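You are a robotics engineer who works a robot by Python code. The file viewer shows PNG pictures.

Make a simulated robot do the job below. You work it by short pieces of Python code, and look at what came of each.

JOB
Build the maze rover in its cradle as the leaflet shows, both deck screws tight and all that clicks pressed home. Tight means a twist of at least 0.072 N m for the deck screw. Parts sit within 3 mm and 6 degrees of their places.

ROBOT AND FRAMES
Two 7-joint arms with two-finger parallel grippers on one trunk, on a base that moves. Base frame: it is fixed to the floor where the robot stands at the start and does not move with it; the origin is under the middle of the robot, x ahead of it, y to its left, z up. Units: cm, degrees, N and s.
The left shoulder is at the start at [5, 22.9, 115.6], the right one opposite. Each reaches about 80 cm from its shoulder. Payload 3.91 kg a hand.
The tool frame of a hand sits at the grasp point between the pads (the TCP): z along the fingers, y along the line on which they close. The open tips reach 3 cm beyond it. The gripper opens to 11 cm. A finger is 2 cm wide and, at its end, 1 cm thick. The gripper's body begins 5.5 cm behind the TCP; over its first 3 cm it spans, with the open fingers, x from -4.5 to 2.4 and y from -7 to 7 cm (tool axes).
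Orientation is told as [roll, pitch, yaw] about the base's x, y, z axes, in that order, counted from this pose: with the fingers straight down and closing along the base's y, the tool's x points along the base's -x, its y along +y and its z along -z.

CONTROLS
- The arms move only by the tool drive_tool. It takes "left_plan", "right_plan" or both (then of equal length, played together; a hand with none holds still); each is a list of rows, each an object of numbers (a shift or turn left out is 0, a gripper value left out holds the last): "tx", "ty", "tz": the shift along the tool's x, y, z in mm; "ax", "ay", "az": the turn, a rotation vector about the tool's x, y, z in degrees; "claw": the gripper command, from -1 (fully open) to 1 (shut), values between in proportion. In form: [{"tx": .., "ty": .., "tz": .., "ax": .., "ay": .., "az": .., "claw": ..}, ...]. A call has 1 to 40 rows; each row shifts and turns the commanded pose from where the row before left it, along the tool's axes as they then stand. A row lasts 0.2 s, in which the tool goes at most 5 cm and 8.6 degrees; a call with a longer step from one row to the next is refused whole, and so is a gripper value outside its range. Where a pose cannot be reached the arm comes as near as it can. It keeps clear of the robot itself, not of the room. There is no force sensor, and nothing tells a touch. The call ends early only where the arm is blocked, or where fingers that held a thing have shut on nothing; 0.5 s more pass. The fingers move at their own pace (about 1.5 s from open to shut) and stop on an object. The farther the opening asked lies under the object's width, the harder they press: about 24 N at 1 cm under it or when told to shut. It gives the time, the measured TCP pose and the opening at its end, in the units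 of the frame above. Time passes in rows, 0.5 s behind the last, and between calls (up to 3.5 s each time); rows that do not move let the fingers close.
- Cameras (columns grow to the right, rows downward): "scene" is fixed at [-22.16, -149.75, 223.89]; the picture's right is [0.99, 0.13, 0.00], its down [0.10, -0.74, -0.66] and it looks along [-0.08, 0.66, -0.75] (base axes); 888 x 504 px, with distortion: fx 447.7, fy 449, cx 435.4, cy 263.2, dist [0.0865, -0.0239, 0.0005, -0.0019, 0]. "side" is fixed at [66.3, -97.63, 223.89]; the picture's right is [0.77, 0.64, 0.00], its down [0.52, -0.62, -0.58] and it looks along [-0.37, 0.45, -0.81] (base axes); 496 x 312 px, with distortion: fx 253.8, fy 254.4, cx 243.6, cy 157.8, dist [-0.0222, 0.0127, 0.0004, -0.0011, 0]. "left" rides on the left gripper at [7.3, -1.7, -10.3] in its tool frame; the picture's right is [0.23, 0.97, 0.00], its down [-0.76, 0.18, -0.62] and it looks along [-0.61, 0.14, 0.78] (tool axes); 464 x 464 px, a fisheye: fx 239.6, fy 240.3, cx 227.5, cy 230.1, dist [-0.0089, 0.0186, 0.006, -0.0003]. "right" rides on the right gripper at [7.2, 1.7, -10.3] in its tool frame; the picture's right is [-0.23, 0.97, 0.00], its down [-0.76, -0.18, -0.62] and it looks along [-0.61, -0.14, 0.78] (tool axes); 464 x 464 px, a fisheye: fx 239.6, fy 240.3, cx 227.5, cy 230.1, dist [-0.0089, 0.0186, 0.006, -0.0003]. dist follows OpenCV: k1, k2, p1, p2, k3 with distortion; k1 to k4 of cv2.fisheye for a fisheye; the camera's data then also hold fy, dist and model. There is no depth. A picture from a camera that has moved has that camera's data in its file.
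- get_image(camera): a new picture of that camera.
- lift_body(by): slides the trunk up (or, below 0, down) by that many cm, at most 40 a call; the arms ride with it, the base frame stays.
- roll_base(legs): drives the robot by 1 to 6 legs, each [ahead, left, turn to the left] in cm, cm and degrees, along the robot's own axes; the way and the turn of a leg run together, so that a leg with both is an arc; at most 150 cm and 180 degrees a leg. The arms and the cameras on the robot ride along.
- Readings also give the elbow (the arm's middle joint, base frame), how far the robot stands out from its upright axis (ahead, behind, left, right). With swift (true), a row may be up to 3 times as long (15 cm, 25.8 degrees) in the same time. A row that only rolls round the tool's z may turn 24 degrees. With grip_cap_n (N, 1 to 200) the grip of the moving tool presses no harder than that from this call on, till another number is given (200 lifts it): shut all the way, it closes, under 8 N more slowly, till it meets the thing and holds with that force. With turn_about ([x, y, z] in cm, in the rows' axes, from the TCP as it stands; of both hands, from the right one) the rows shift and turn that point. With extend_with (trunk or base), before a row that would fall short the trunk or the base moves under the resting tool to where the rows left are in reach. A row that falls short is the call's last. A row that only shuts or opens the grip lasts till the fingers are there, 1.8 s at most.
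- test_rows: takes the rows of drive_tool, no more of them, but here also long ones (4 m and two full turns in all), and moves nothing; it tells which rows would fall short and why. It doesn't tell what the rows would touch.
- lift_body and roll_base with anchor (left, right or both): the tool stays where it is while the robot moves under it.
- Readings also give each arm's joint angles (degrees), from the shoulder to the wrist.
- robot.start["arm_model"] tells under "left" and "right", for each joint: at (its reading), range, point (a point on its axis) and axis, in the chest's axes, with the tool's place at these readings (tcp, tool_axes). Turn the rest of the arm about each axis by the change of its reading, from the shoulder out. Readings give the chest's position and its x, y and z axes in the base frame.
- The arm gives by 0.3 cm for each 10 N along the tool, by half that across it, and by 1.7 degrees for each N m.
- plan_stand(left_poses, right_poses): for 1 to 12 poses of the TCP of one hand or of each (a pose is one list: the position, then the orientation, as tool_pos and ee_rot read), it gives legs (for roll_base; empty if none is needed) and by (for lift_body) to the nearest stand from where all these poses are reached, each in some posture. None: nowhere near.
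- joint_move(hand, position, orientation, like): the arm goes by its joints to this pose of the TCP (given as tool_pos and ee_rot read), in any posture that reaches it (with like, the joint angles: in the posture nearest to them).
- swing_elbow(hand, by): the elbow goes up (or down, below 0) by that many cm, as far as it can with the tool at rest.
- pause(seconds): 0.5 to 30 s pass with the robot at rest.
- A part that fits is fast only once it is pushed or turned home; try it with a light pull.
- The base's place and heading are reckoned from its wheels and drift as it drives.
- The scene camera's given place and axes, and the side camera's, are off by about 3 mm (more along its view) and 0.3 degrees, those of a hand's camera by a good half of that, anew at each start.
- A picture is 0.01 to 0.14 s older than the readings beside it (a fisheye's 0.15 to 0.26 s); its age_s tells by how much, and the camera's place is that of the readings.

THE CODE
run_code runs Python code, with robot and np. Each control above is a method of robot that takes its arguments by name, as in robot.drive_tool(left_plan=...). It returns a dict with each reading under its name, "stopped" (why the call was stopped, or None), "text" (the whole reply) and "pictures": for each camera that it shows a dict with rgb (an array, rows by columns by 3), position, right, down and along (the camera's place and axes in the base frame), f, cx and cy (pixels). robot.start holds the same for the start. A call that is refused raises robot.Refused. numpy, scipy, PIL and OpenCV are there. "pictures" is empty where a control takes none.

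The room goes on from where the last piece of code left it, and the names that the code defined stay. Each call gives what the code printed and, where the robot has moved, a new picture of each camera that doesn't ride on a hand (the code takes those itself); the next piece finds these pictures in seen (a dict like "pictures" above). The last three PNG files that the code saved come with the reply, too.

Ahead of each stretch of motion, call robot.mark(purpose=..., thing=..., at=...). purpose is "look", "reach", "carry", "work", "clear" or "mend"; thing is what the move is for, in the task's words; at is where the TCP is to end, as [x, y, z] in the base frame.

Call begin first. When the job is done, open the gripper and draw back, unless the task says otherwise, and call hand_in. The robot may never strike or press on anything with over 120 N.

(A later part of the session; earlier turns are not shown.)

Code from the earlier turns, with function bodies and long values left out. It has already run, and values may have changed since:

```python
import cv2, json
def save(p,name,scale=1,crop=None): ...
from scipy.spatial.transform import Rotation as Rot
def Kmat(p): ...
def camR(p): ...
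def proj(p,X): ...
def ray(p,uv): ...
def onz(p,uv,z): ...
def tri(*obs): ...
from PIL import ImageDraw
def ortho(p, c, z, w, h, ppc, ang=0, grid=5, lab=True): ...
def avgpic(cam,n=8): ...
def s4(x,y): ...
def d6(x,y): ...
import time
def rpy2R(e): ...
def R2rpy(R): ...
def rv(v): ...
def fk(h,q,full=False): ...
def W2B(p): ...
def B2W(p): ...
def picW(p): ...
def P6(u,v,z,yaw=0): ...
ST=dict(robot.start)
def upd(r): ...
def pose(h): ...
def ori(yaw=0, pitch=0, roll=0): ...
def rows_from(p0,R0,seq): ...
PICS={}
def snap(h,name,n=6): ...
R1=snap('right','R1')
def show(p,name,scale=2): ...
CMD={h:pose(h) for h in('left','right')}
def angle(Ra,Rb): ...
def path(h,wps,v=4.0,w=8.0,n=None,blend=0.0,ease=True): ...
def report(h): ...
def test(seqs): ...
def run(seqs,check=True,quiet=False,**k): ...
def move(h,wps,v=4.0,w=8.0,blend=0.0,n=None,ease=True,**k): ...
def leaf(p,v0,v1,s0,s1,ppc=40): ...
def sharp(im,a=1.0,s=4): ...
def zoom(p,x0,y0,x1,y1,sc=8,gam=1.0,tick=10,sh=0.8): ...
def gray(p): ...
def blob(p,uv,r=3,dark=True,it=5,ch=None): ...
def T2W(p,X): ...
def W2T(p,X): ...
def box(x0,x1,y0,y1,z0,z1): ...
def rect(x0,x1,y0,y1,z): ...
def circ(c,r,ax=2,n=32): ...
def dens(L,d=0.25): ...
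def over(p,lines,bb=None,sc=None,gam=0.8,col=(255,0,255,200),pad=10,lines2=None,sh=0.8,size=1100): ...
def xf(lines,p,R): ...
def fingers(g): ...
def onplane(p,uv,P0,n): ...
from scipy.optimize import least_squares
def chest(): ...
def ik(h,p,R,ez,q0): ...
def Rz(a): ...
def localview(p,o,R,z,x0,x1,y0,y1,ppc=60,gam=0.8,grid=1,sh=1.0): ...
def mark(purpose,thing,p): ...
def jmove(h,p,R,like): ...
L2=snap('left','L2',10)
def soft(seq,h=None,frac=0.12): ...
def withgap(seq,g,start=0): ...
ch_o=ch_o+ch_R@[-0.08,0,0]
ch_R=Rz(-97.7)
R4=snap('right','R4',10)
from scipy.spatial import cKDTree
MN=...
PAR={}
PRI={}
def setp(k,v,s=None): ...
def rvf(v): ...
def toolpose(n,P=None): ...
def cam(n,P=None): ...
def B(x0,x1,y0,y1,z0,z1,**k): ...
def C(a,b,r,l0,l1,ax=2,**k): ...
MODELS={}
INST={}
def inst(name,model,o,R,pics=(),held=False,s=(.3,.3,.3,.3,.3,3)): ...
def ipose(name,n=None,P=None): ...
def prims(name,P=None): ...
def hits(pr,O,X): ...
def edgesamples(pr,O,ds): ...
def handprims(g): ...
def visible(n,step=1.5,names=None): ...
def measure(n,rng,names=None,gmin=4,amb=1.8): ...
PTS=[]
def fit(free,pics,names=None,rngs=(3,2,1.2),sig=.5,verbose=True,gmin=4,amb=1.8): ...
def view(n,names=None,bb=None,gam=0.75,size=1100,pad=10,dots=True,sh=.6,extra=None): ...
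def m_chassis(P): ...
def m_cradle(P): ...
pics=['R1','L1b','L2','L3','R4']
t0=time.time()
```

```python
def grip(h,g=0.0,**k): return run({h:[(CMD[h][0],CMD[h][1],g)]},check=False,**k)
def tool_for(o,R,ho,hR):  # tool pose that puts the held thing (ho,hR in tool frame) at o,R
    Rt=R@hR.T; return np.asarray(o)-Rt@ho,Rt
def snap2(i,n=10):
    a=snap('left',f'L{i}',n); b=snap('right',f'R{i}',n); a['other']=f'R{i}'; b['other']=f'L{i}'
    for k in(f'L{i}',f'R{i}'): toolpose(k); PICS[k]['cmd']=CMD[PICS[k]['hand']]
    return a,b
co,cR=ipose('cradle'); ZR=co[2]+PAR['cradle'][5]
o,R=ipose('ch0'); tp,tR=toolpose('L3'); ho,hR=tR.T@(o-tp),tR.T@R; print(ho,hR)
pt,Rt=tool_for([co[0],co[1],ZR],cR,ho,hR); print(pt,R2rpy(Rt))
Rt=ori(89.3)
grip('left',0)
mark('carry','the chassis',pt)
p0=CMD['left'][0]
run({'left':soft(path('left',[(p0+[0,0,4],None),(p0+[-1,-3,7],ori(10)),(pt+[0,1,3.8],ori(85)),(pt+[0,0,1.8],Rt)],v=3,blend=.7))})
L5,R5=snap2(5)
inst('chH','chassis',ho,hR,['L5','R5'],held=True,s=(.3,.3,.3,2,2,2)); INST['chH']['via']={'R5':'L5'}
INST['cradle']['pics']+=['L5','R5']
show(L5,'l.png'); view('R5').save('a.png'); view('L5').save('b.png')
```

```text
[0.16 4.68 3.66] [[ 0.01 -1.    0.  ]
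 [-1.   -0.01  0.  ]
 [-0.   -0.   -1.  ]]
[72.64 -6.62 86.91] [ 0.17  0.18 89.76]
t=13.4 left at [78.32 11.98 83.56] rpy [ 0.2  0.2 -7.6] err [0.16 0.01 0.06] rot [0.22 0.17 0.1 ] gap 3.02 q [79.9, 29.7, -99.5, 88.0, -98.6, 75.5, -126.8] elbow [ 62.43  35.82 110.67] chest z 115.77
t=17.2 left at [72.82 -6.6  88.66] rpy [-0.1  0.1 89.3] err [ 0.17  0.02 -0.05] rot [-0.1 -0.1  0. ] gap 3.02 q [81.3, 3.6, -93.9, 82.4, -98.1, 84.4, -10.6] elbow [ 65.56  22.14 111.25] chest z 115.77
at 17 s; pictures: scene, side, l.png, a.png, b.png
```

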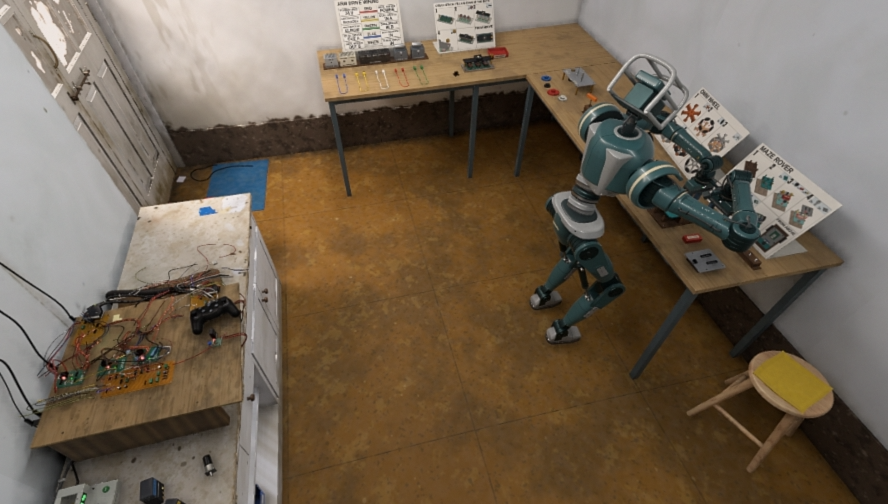

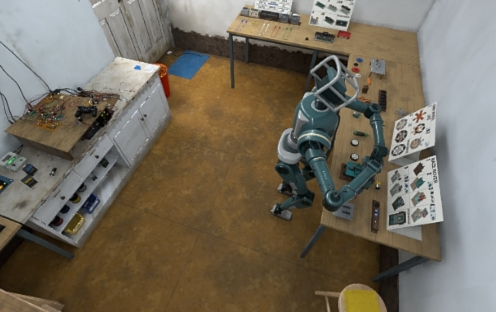

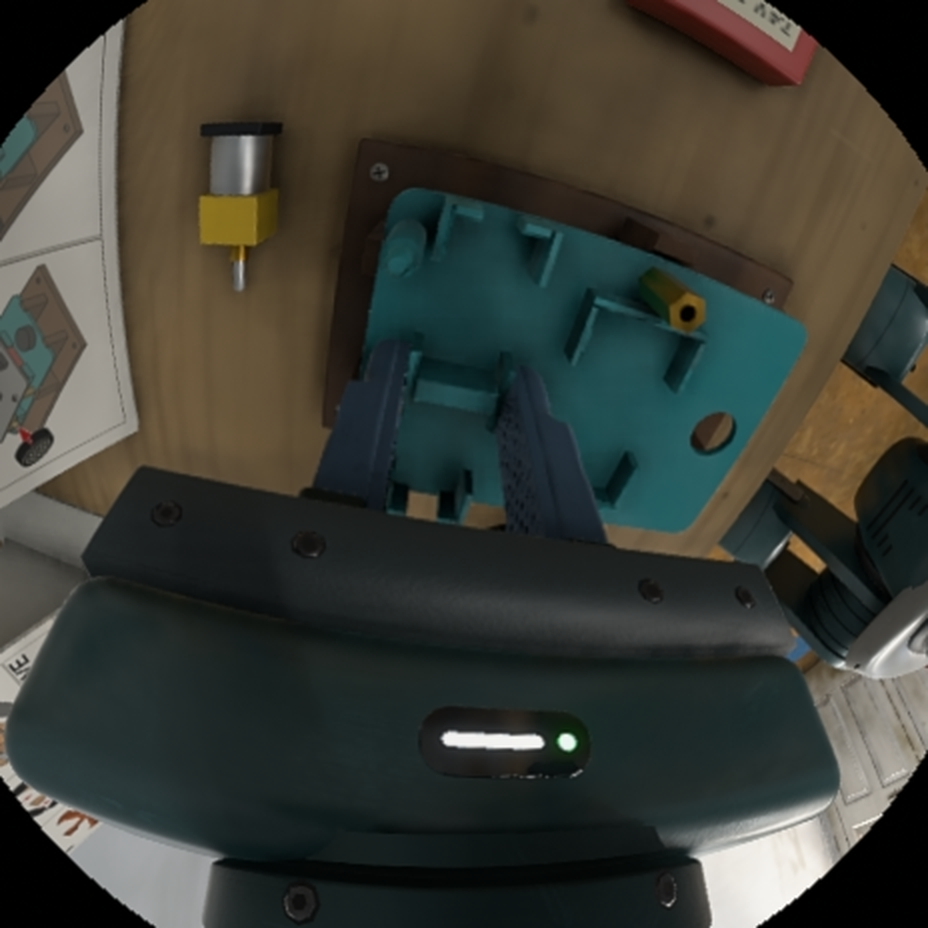

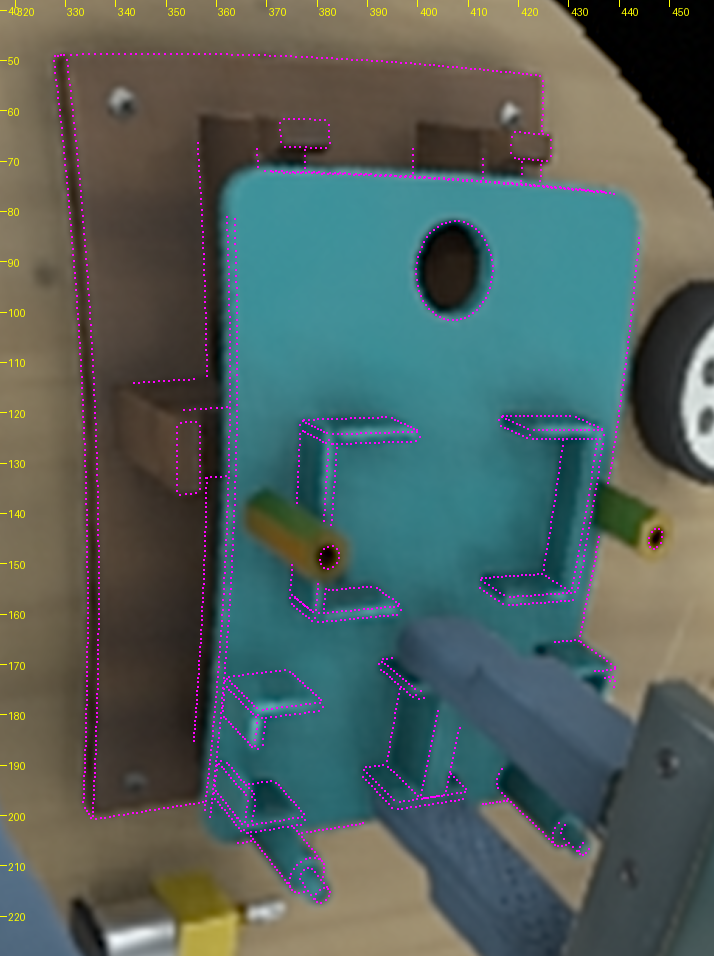

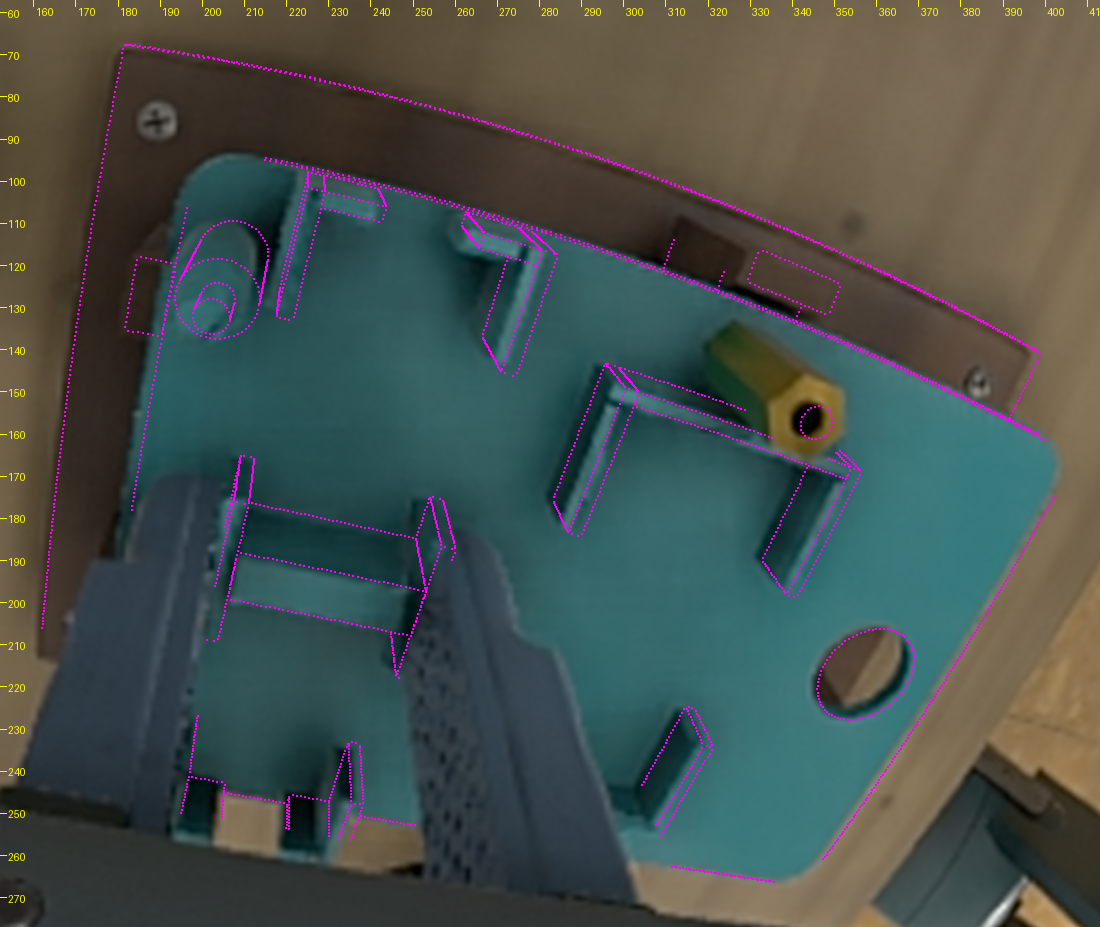

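```python
PAR['p_chH'][1]-=0.1
c=PAR['chassis'].copy(); c[[2,6,11,14,17]]+=.08; setp('chassis',c,.1); PAR['p_ch0'][2]-=.08; PAR['p_chH'][2]+=.08
fit(['p_chH','d_L5','d_R5'],['L5','R5'],rngs=(3,2),verbose=False)
pics=['R1','L1b','L2','L3','R4','L5','R5']
fit(['cradle','chassis','so_r','p_cradle','p_ch0','p_chH','m_left','m_right']+['d_'+n for n in pics],pics,rngs=(2,1.2))
def rel(a,b,n=None):
    oa,Ra=ipose(a,n); ob,Rb=ipose(b,n); return Rb.T@(oa-ob),np.degrees(Rot.from_matrix(Rb.T@Ra).as_rotvec())
print(rel('chH','cradle','L5'))
view('R5').save('a.png'); view('L5').save('b.png')
```

```text
{'R1': (1003, 0.14), 'L1b': (556, 0.16), 'L2': (1546, 0.17), 'L3': (1214, 0.22), 'R4': (903, 0.15), 'L5': (1486, 0.2), 'R5': (876, 0.2)}
cradle [ 9.784  6.593  0.731  3.005  0.585  3.341  7.849  0.572  4.293 -1.399  0.792  5.65 ] +- [0.014 0.01  0.011 0.005 0.003 0.014 0.014 0.011 0.018 0.008 0.005 0.012]
chassis [ 7.6    5.394  0.349  4.626  1.331  0.198  1.96   5.159 -0.589  1.834  3.64   1.412 -0.589  4.595  2.871  6.879  4.022  3.676 -5.727  1.03 ] +- [0.011 0.008 0.033 0.008 0.003 0.003 0.033 0.008 0.005 0.004 0.007 0.033 0.011 0.009 0.034 0.01  0.009 0.04  0.011 0.005]
so_r [0.234 0.197] +- [0.005 0.007]
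p_cradle [68.008 -6.685 79.938 -0.    -0.002  0.014] +- [0.045 0.048 0.098 0.019 0.019 0.115]
p_ch0 [78.854 16.689 79.87  -0.002  0.    -0.256] +- [0.051 0.043 0.1   0.02  0.02  0.118]
p_chH [ 0.14   4.61   3.69   0.099 -0.033 -0.026] +- [0.05  0.046 0.097 0.08  0.092 0.121]
m_left [-0.026  0.072 -0.053 -0.263 -0.032 -0.06 ] +- [0.049 0.051 0.093 0.07  0.074 0.119]
m_right [-0.093  0.094  0.02  -0.069 -0.078 -0.006] +- [0.071 0.068 0.095 0.083 0.089 0.124]
d_R1 [-0.037 -0.029 -0.02   0.046  0.12   0.066] +- [0.04  0.037 0.037 0.084 0.092 0.075]
d_L1b [-0.007  0.019  0.033 -0.06  -0.046  0.064] +- [0.044 0.042 0.042 0.076 0.081 0.068]
d_L2 [ 0.01  -0.033 -0.092  0.099  0.051 -0.044] +- [0.033 0.032 0.028 0.069 0.08  0.063]
d_L3 [0.001 0.    0.029 0.033 0.055 0.086] +- [0.033 0.032 0.03  0.07  0.079 0.065]
d_R4 [ 0.011  0.012 -0.001  0.013 -0.085 -0.028] +- [0.037 0.034 0.037 0.084 0.084 0.075]
d_L5 [-0.018 -0.004  0.034  0.076 -0.009 -0.098] +- [0.047 0.047 0.032 0.091 0.087 0.069]
d_R5 [ 0.035  0.028  0.019 -0.052 -0.045 -0.046] +- [0.037 0.034 0.037 0.088 0.087 0.076]
(array([ 0.18, -0.15,  5.2 ]), array([ 0.07, -0.37, -0.52]))
at 17 s; pictures: a.png, b.png
```

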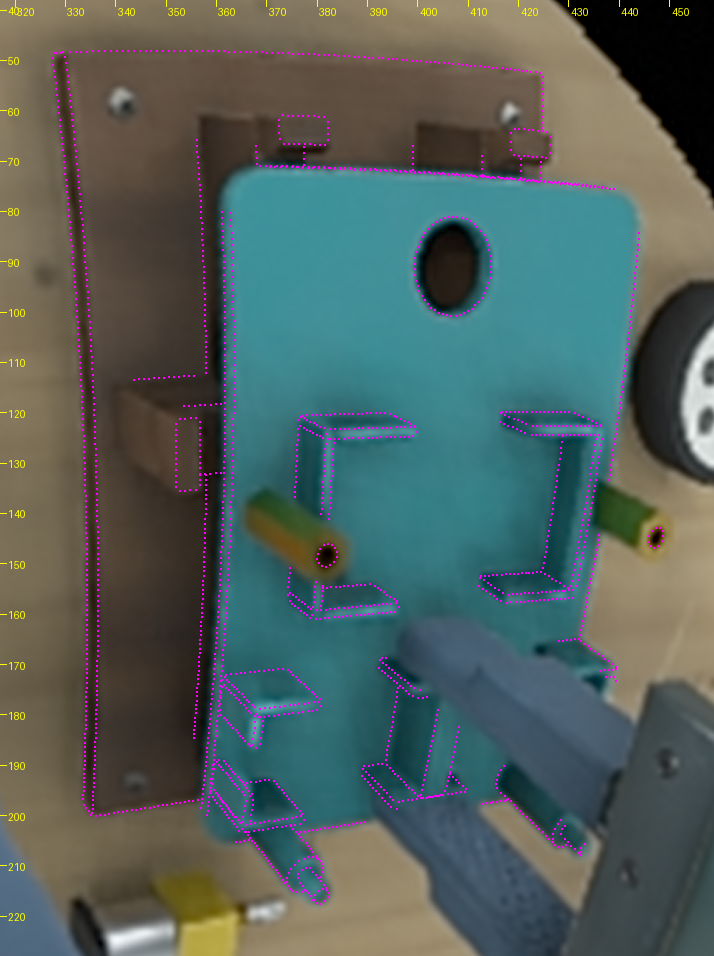

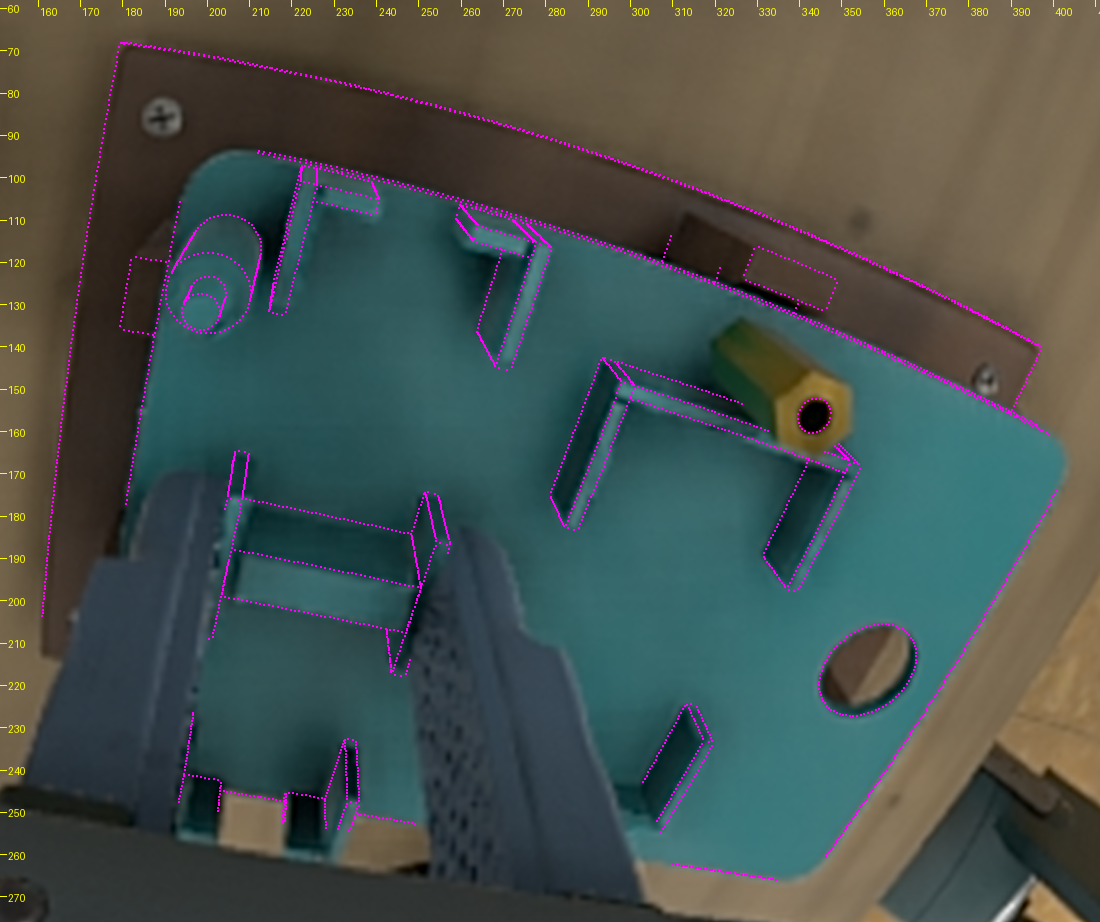

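```python
def cmd_for(n,pt,Rt):
    """command that brings the tool to the true pose (pt,Rt), given the offset seen at picture n"""
    tp,tR=toolpose(n); cp,cR_=PICS[n]['cmd']; return cp+(pt-tp), cR_@tR.T@Rt
Z=np.array([0,0,1.])
co,cR=ipose('cradle'); ZR=co[2]+PAR['cradle'][5]
pt,Rt=tool_for([co[0],co[1],ZR],cR,*ipose('chH')); pc,Rc=cmd_for('L5',pt,Rt); print(pc-CMD['left'][0])
run({'left':[(pc+Z*d,Rc) for d in (1.35,.85,.4,.1,-.06)]})
L6,R6=snap2(6)
inst('ch1','chassis',[co[0],co[1],ZR],cR,['L6','R6'],s=(.3,.3,.3,2,2,2)); INST['cradle']['pics']+=['L6','R6']
fit(['p_ch1','d_L6','d_R6'],['L6','R6']); print(rel('ch1','cradle'),ZR); print(toolpose('L6')[0],pt)
view('R6',dots=False).save('a.png')
```

```text
[-0.16  0.2  -1.89]
t=18.4 left at [72.57 -6.46 86.99] rpy [ 0.2  0.1 89.8] err [ 0.08 -0.05  0.22] rot [-0.03 -0.17 -0.02] gap 3.02 q [79.7, 3.7, -95.0, 81.9, -99.2, 83.0, -10.4] elbow [ 65.64  22.65 110.11] chest z 115.68
{'L6': (1410, 0.28), 'R6': (727, 0.22)}
p_ch1 [68.051 -6.649 83.365  0.106  0.823  0.709] +- [0.007 0.007 0.013 0.09  0.088 0.044]
d_L6 [ 0.088 -0.088 -0.029 -0.054 -0.204 -0.06 ] +- [0.01  0.008 0.012 0.065 0.067 0.026]
d_R6 [ 0.17   0.035 -0.082 -0.043  0.038  0.004] +- [0.03  0.019 0.03  0.069 0.073 0.048]
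(array([0.04, 0.04, 3.43]), array([0.1 , 0.82, 0.71])) 83.27865230847814
[72.58 -6.53 87.08] [72.64 -6.55 86.95]
at 18 s; pictures: scene, side, a.png
```

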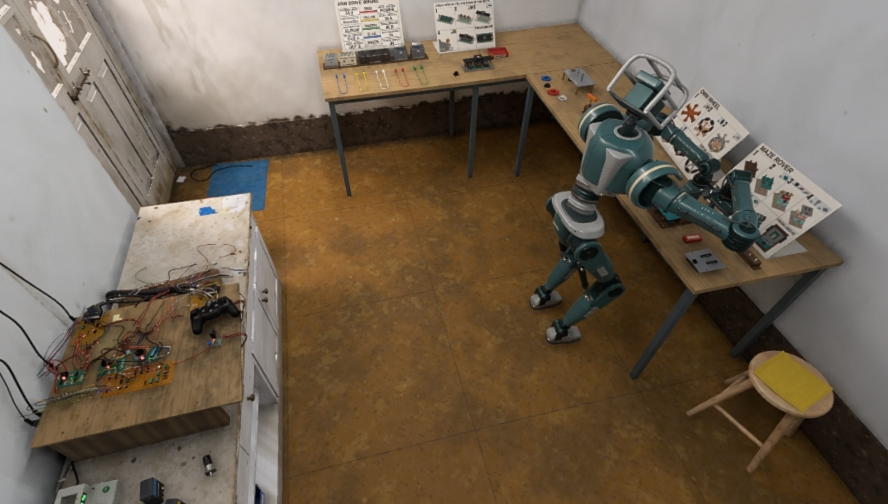

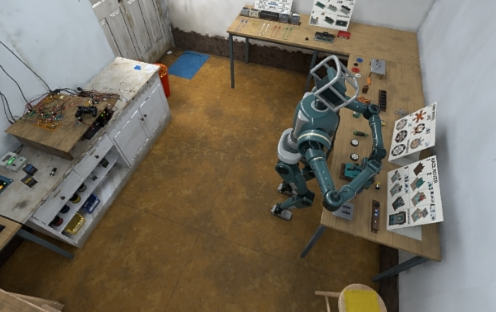

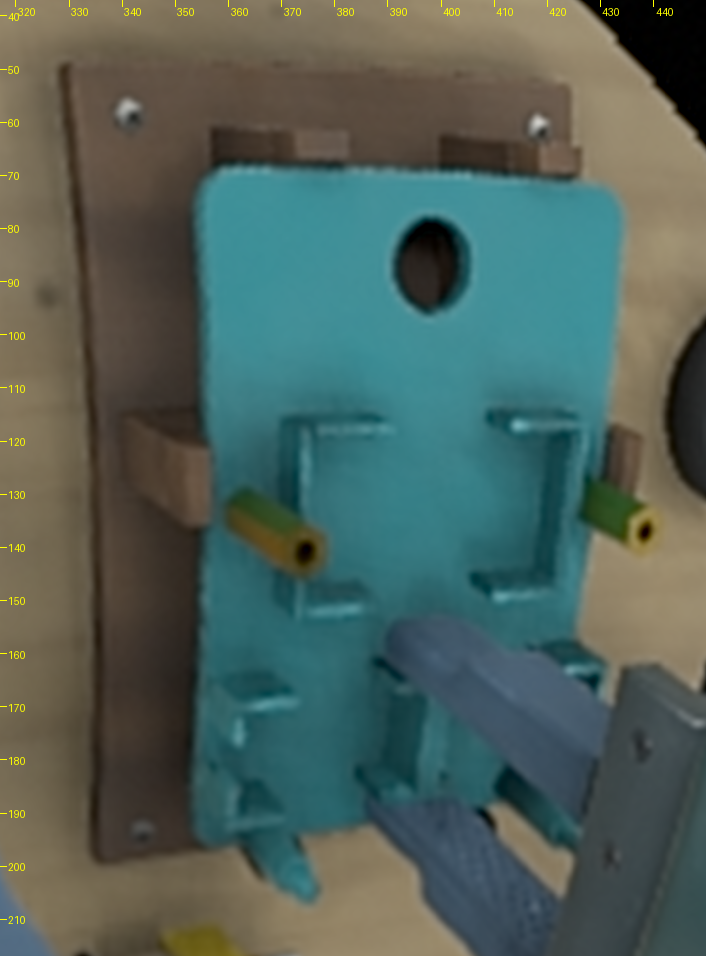

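```python
o,R=ipose('chH','L6'); print(o,np.degrees(Rot.from_matrix(cR.T@R).as_rotvec()))
PAR['p_ch1']=np.r_[o,np.degrees(Rot.from_matrix(R@cR.T).as_rotvec())]
fit(['p_ch1','d_L6','d_R6'],['L6','R6'],rngs=(3,3,2,1.2))
for n in ['R4','R5','R6','L5','L6']: print(n,PICS[n]['T0'][0],PICS[n]['tp'],R2rpy(PICS[n]['T0'][1]),R2rpy(PICS[n]['tR']))
print(ST['chest position'],ST['chest axes'])
view('L6').save('a.png'); view('R6').save('b.png')
```

```text
[67.97 -6.65 83.4 ] [ 0.05 -0.25 -0.03]
{'L6': (1552, 0.2), 'R6': (747, 0.18)}
p_ch1 [67.986 -6.659 83.386 -0.032 -0.036 -0.002] +- [0.006 0.005 0.01  0.079 0.071 0.036]
d_L6 [ 0.114 -0.09  -0.049 -0.025 -0.059 -0.038] +- [0.008 0.007 0.011 0.063 0.059 0.025]
d_R6 [ 0.087  0.046 -0.084 -0.065 -0.014 -0.047] +- [0.026 0.019 0.028 0.067 0.065 0.044]
R4 [ 65.91 -26.07  96.99] [ 65.93 -26.06  97.01] [-0.17  0.06  0.27] [-0.1  0.   0.2]
R5 [ 65.91 -26.07  96.99] [ 65.92 -26.05  97.01] [-0.17  0.05  0.26] [-0.1  0.   0.2]
R6 [ 65.83 -26.07  97.16] [ 65.88 -26.05  97.05] [-0.29  0.02  0.21] [-0.1  0.   0.2]
L5 [72.81 -6.75 88.8 ] [72.82 -6.6  88.66] [-0.09  0.22 89.34] [-0.1  0.1 89.3]
L6 [72.5  -6.44 87.11] [72.57 -6.46 86.99] [ 0.22  0.11 89.78] [ 0.2  0.1 89.8]
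[27.64, 10.74, 115.68] [[0.9356, 0.353, 0.0005], [-0.353, 0.9356, -0.0001], [-0.0005, -0.0001, 1.0]]
at 18 s; pictures: a.png, b.png
```

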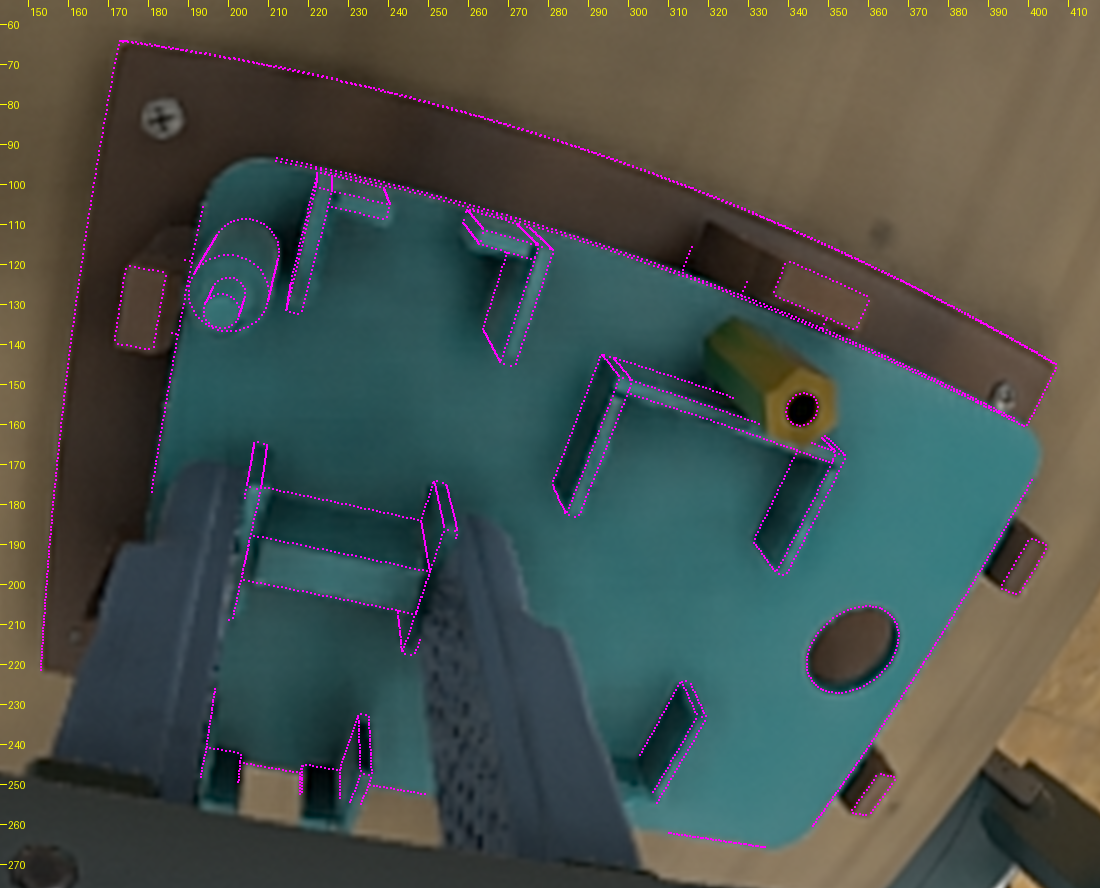

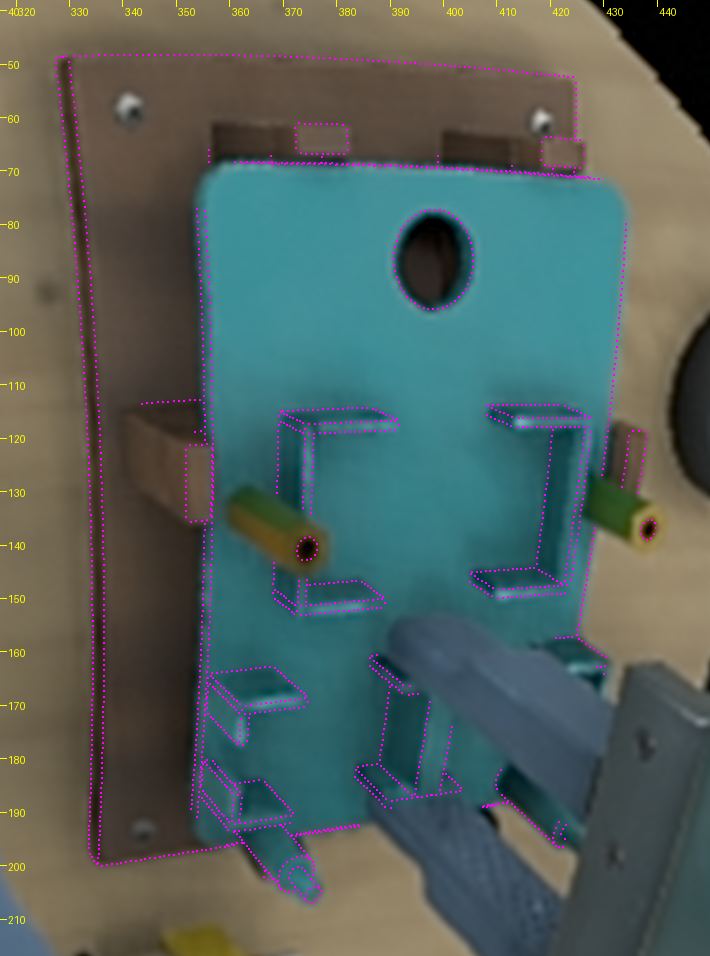

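```python
def initT0(p):
    Rt=camR(p)@MN[p['hand']][1].T; Rm=Rot.from_matrix(np.array([Rt,p['tR']])).mean([.35,.65]).as_matrix()
    pc=p['position']-Rm@MN[p['hand']][0]; w=.2 if np.linalg.norm(pc-p['tp'])<.27 else .9
    return (w*pc+(1-w)*p['tp'],Rm)
for n,p in PICS.items():
    if 'T0' in p:
        tp,tR=toolpose(n); p['T0']=initT0(p); PAR['d_'+n]=np.r_[tp-p['T0'][0],np.degrees(Rot.from_matrix(tR@p['T0'][1].T).as_rotvec())]
    else: p['T0']=initT0(p)
def snap2(i,n=10):
    a=snap('left',f'L{i}',n); b=snap('right',f'R{i}',n); a['other']=f'R{i}'; b['other']=f'L{i}'
    for k in(f'L{i}',f'R{i}'): PICS[k]['T0']=initT0(PICS[k]); toolpose(k); PICS[k]['cmd']=CMD[PICS[k]['hand']]
    return a,b
def m_motor(P):
    lg,hg,rc,lc,lp,hp,rb,lb,rs,ls=P['motor']
    return [B(-lg,0,-hg,hg,-hg,hg),C(0,0,rc,-lc,-lg,0),B(-lp,-lc,-hp,hp,-hp,hp),C(0,0,rb,0,lb,0),C(0,0,rs,lb,ls,0)]
MODELS['motor']=m_motor; setp('motor',[2.0,1.2,1.0,4.3,4.6,1.2,.33,.7,.22,2.1],.1)
def m_batt(P):
    a,b,c,d,e=P['batt']; return [B(-a,a,-b,b,0,c,trim=.2),B(-d,d,-e,e,c,c)]
MODELS['batt']=m_batt; setp('batt',[3.5,1.7,2.0,2.55,.8],.2)
def TR(*a): 
    X,e=tri(*[(cam(n),uv) for n,uv in a]); print(X,e); return X
TR(('R1',(256.5,146.3)),('L5',(119.5,144.7)),('L2',(62,175)))
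TR(('R1',(242.5,149.5)),('L5',(119,121)))
mb=TR(('L1b',(274,223.3)),('L2',(424.5,231.5)))
TR(('R1',(109.8,60)),('R4',(239.5,100)))
TR(('R1',(141.5,97.5)),('R4',(276,156.5)))
zoom(L2,400,170,464,260,11).save('a.png'); zoom(R4,70,55,290,195,6).save('b.png'); zoom(L6,60,30,160,160,8).save('c.png')
```

```text
[81.83 -6.8  81.11] [[0.2, 0.0], [-0.4, -0.2], [-0.1, -0.3]]
[81.6  -9.04 81.87] [[-0.0, -0.1], [-0.1, -0.0]]
[85.3  42.53 81.27] [[-0.1, 0.3], [0.0, -0.5]]
[ 62.39 -23.92  81.81] [[-0.0, 0.1], [0.1, -0.2]]
[ 69.57 -21.21  81.74] [[0.2, -0.4], [-0.3, 0.5]]
at 18 s; pictures: a.png, b.png, c.png
```

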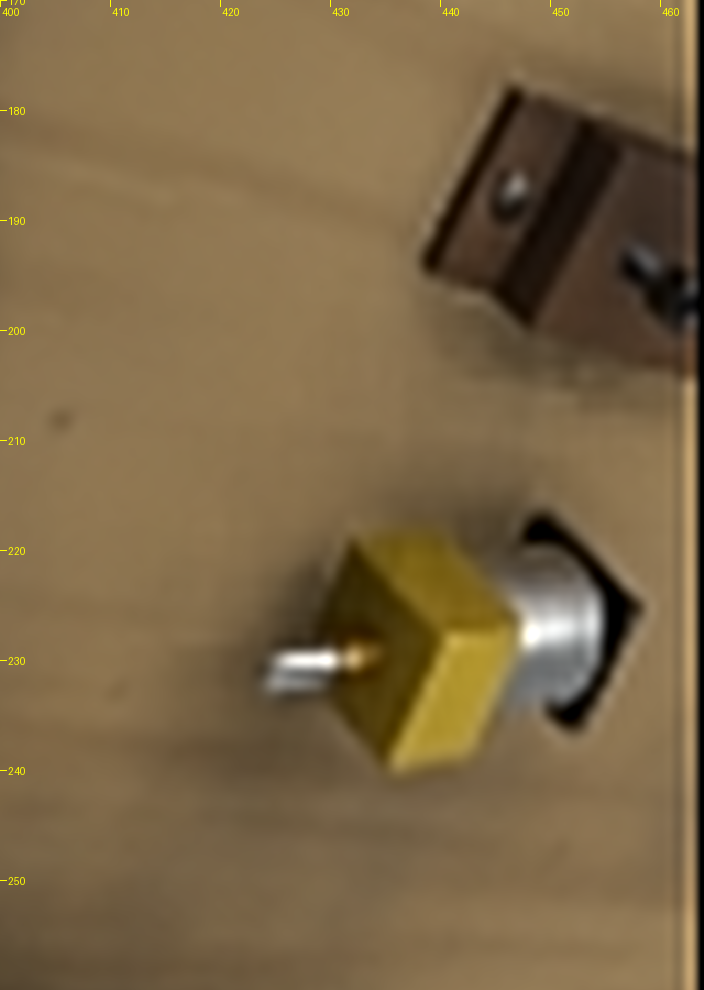

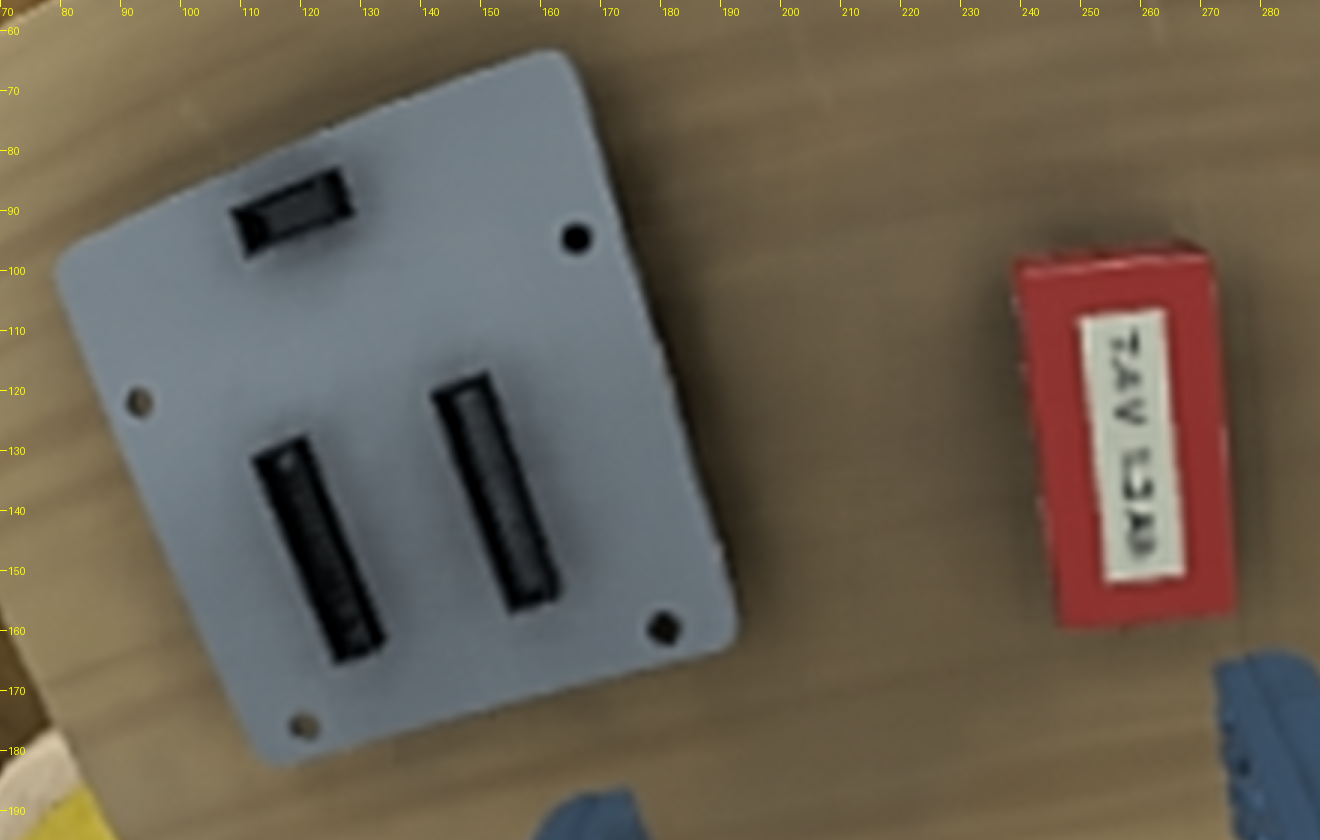

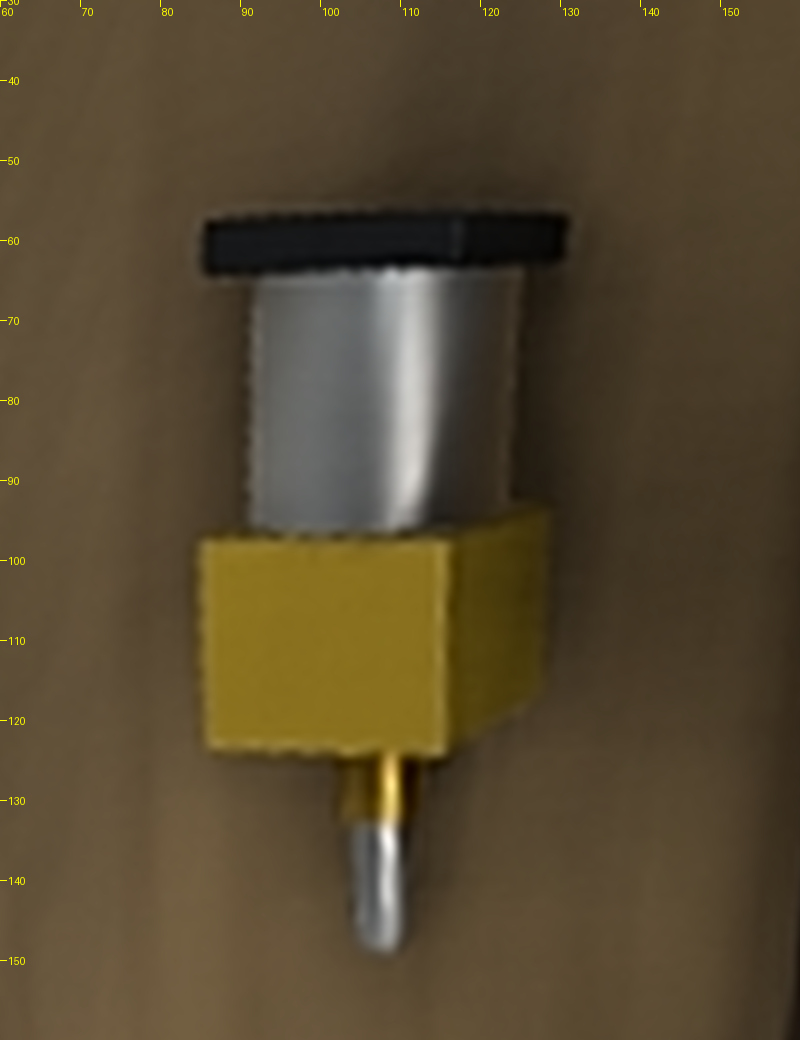

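```python
dh=[TR(('R1',blob(R1,a,2.6)),('R4',blob(R4,b,3.5))) for a,b in[((66,66.5),(166,94.7)),((79.7,110.5),(180.5,159.7)),((46.6,129),(120.5,176)),((27.6,92.2),(93.2,122))]]
def m_deck(P):
    x0,x1,hw,t,xs,ys,xp,yp,rh,xh,lh,yh,wh,zh,xk,lk,wk,zk=P['deck']   # frame as the chassis', z=0 the top face
    o=[B(x0,x1,-hw,hw,-t,0,trim=.8),B(xk-lk,xk+lk,-wk,wk,0,zk)]
    for s in(-1,1): o+=[C(xs,s*ys,rh,0,0),C(xp,s*yp,rh,0,0),B(xh-lh,xh+lh,s*yh-wh,s*yh+wh,0,zh)]
    return o
MODELS['deck']=m_deck; setp('deck',[-4.0,7.6,5.4,.25,-.6,4.6,6.88,4.02,.28,3.4,2.3,1.8,.5,.8,-2.9,.45,1.1,.8],.2)
d=(dh[1]+dh[2]-dh[0]-dh[3])/2; ya=np.degrees(np.arctan2(d[1],d[0])); print(ya,np.linalg.norm(d))
inst('deck0','deck',(dh[0]+dh[3])/2+Rz(ya)@[.6,0,0],Rz(ya),['R1','R4','R5','R6'])
inst('mA0','motor',[81.8,-8.95,81.12],Rz(89.5),['R1','L1b','L2','R4','L5','L6'],s=(.3,.3,.3,.3,.3,3))
inst('mB0','motor',[85.05,44.6,81.12],Rz(-83),['L1b','L2'],s=(.5,.5,.05,.1,.1,6))
inst('bat0','batt',[66.0,-22.55,79.92],Rz(-4.7),['R1','R4','L1b','R5','R6','L5'])
PAR['batt'][2]=1.87
view('R4',['deck0','bat0']).save('a.png'); view('L1b',['mB0'],size=500).save('b.png');view('L2',['mB0'],size=500).save('c.png')
```

```text
[ 59.9  -31.06  81.97] [[0.0, -0.2], [-0.1, 0.2]]
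[ 67.42 -31.76  81.97] [[-0.0, 0.0], [0.0, -0.0]]
[ 67.32 -39.9   81.87] [[0.0, -0.0], [-0.0, 0.0]]
[ 59.78 -40.36  81.95] [[0.1, -0.2], [-0.1, 0.3]]
-0.8822940793031763 7.528863364890902
at 18 s; pictures: a.png, b.png, c.png
```

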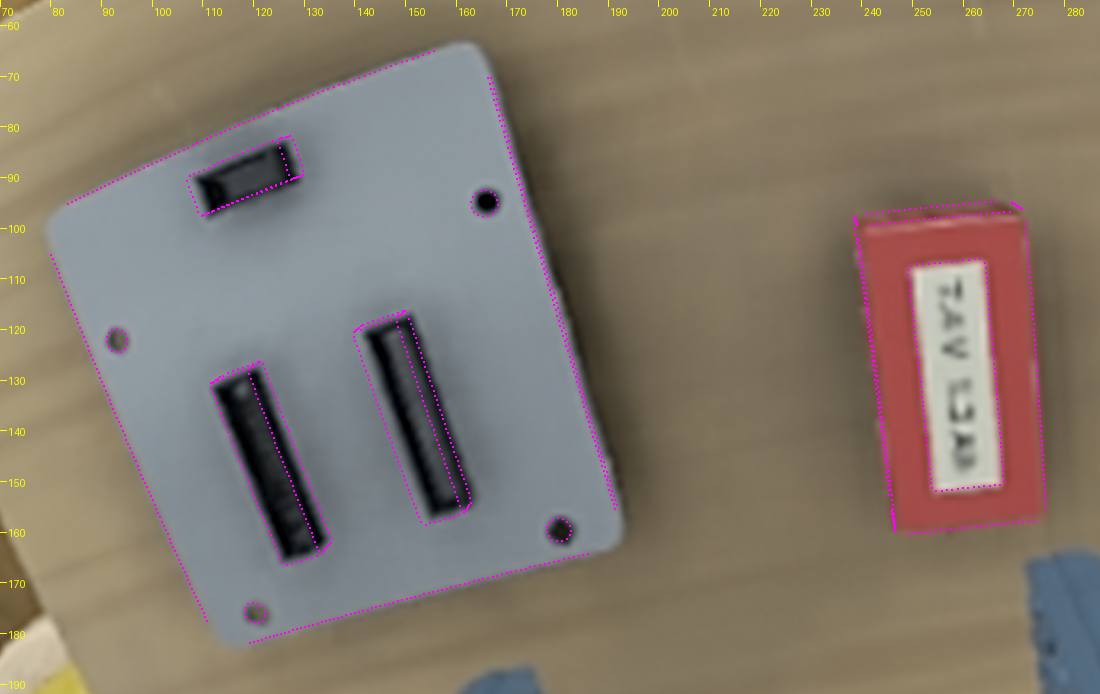

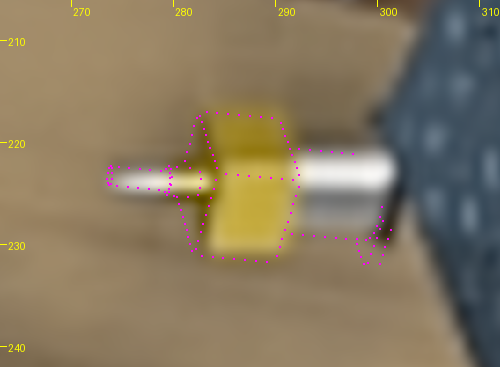

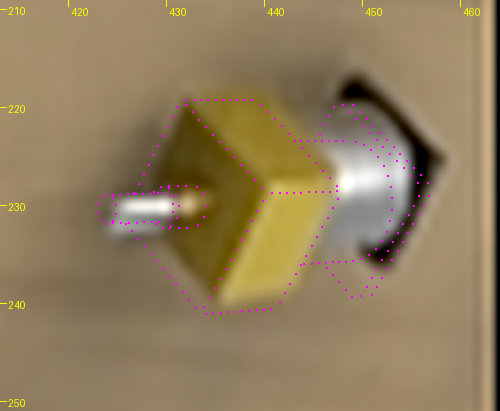

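```python
PAR['p_mB0'][5]=7; PAR['p_mB0'][0]-=.1; PAR['p_mB0'][1]+=.1
PAR['deck'][[10,11,12,13,15,16,17]]=[2.2,1.72,.43,.7,.42,1.0,.7]
fit(['motor','batt','deck','p_mA0','p_mB0','p_bat0','p_deck0'],['R1','L1b','L2','R4','L5','L6'],names=['mA0','mB0','bat0','deck0'],rngs=(3,2,2),verbose=False)
pics=['R1','L1b','L2','L3','R4','L5','R5','L6','R6']
t0=time.time()
fit(['motor','batt','deck','p_mA0','p_mB0','p_bat0','p_deck0','cradle','chassis','p_cradle','p_ch0','p_chH','p_ch1','m_left','m_right']+['d_'+n for n in pics],pics,rngs=(1.5,1.2))
print(time.time()-t0)
view('R1',['deck0','bat0']).save('a.png'); view('L6',['mA0'],size=800).save('b.png');view('L2',['mB0'],size=500).save('c.png')
```

```text
{'R1': (1596, 0.13), 'L1b': (734, 0.17), 'L2': (1738, 0.17), 'L3': (1190, 0.21), 'R4': (1625, 0.14), 'L5': (1829, 0.18), 'R5': (1520, 0.15), 'L6': (1827, 0.18), 'R6': (1414, 0.14)}
motor [1.84  1.177 1.154 4.099 4.574 1.162 0.172 0.833 0.114 2.197] +- [0.008 0.004 0.005 0.009 0.01  0.008 0.011 0.021 0.011 0.02 ]
batt [3.435 1.675 2.054 2.517 0.726] +- [0.008 0.004 0.028 0.01  0.004]
deck [-4.037  7.588  5.398  0.238 -0.629  4.611  6.893  4.018  0.28   3.388  2.224  1.906  0.456  0.636 -2.82   0.465  0.926  0.818] +- [0.08  0.08  0.019 0.195 0.08  0.019 0.08  0.017 0.007 0.079 0.01  0.006 0.004 0.015 0.08  0.006 0.011 0.032]
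p_mA0 [81.879 -8.967 81.043  0.014 -0.13   3.447] +- [0.036 0.034 0.061 0.181 0.189 0.164]
p_mB0 [84.918 44.922 81.102  0.007 -0.009  6.713] +- [0.093 0.074 0.045 0.099 0.1   0.557]
p_bat0 [ 65.958 -22.499  79.873   0.156  -0.126   0.228] +- [0.053 0.05  0.065 0.186 0.202 0.133]
p_deck0 [ 60.451 -35.63   82.039   0.071  -0.037   0.168] +- [0.104 0.068 0.074 0.188 0.141 0.115]
cradle [ 9.779  6.596  0.708  3.005  0.586  3.326  7.848  0.563  4.284 -1.4    0.792  5.651] +- [0.012 0.009 0.01  0.005 0.003 0.012 0.011 0.007 0.014 0.007 0.005 0.01 ]
chassis [ 7.603  5.396  0.322  4.628  1.332  0.197  1.935  5.162 -0.591  1.837  3.639  1.378 -0.587  4.597  2.844  6.88   4.018  3.645 -5.726  1.029] +- [0.009 0.007 0.041 0.007 0.003 0.002 0.041 0.007 0.004 0.004 0.006 0.04  0.009 0.008 0.041 0.009 0.008 0.045 0.009 0.004]
p_cradle [67.96  -6.627 79.988  0.001 -0.005  0.052] +- [0.037 0.04  0.059 0.019 0.019 0.101]
p_ch0 [78.798 16.747 79.936 -0.     0.003 -0.265] +- [0.042 0.035 0.066 0.019 0.02  0.103]
p_chH [ 0.17   4.626  3.596  0.058 -0.001 -0.043] +- [0.042 0.038 0.069 0.074 0.086 0.11 ]
p_ch1 [67.94  -6.603 83.436 -0.007  0.025  0.027] +- [0.037 0.04  0.068 0.089 0.076 0.105]
m_left [-0.007  0.071 -0.126 -0.31   0.014 -0.073] +- [0.041 0.043 0.061 0.06  0.064 0.106]
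m_right [-0.101  0.137  0.012 -0.022 -0.015 -0.084] +- [0.062 0.06  0.066 0.071 0.074 0.111]
d_R1 [-0.06  -0.039  0.022  0.001  0.083  0.02 ] +- [0.038 0.033 0.03  0.067 0.082 0.062]
d_L1b [ 0.018  0.02   0.025  0.044 -0.063 -0.032] +- [0.043 0.04  0.04  0.068 0.076 0.061]
d_L2 [-0.016 -0.04  -0.083  0.05   0.086  0.004] +- [0.033 0.031 0.024 0.061 0.075 0.056]
d_L3 [ 0.012  0.003 -0.017 -0.044  0.018  0.102] +- [0.033 0.031 0.026 0.065 0.075 0.059]
d_R4 [ 0.003  0.012  0.01   0.01  -0.033  0.034] +- [0.029 0.027 0.026 0.064 0.072 0.06 ]
d_L5 [-0.047 -0.031  0.093  0.007  0.034 -0.025] +- [0.034 0.034 0.027 0.08  0.072 0.058]
d_R5 [ 0.015  0.028  0.011 -0.031 -0.032 -0.024] +- [0.029 0.028 0.026 0.066 0.076 0.061]
d_L6 [ 0.023  0.013 -0.003  0.021 -0.01  -0.039] +- [0.034 0.034 0.026 0.077 0.069 0.058]
d_R6 [ 0.053  0.016 -0.044  0.01  -0.01  -0.023] +- [0.029 0.028 0.026 0.065 0.075 0.061]
51.741130352020264
at 18 s; pictures: a.png, b.png, c.png
```

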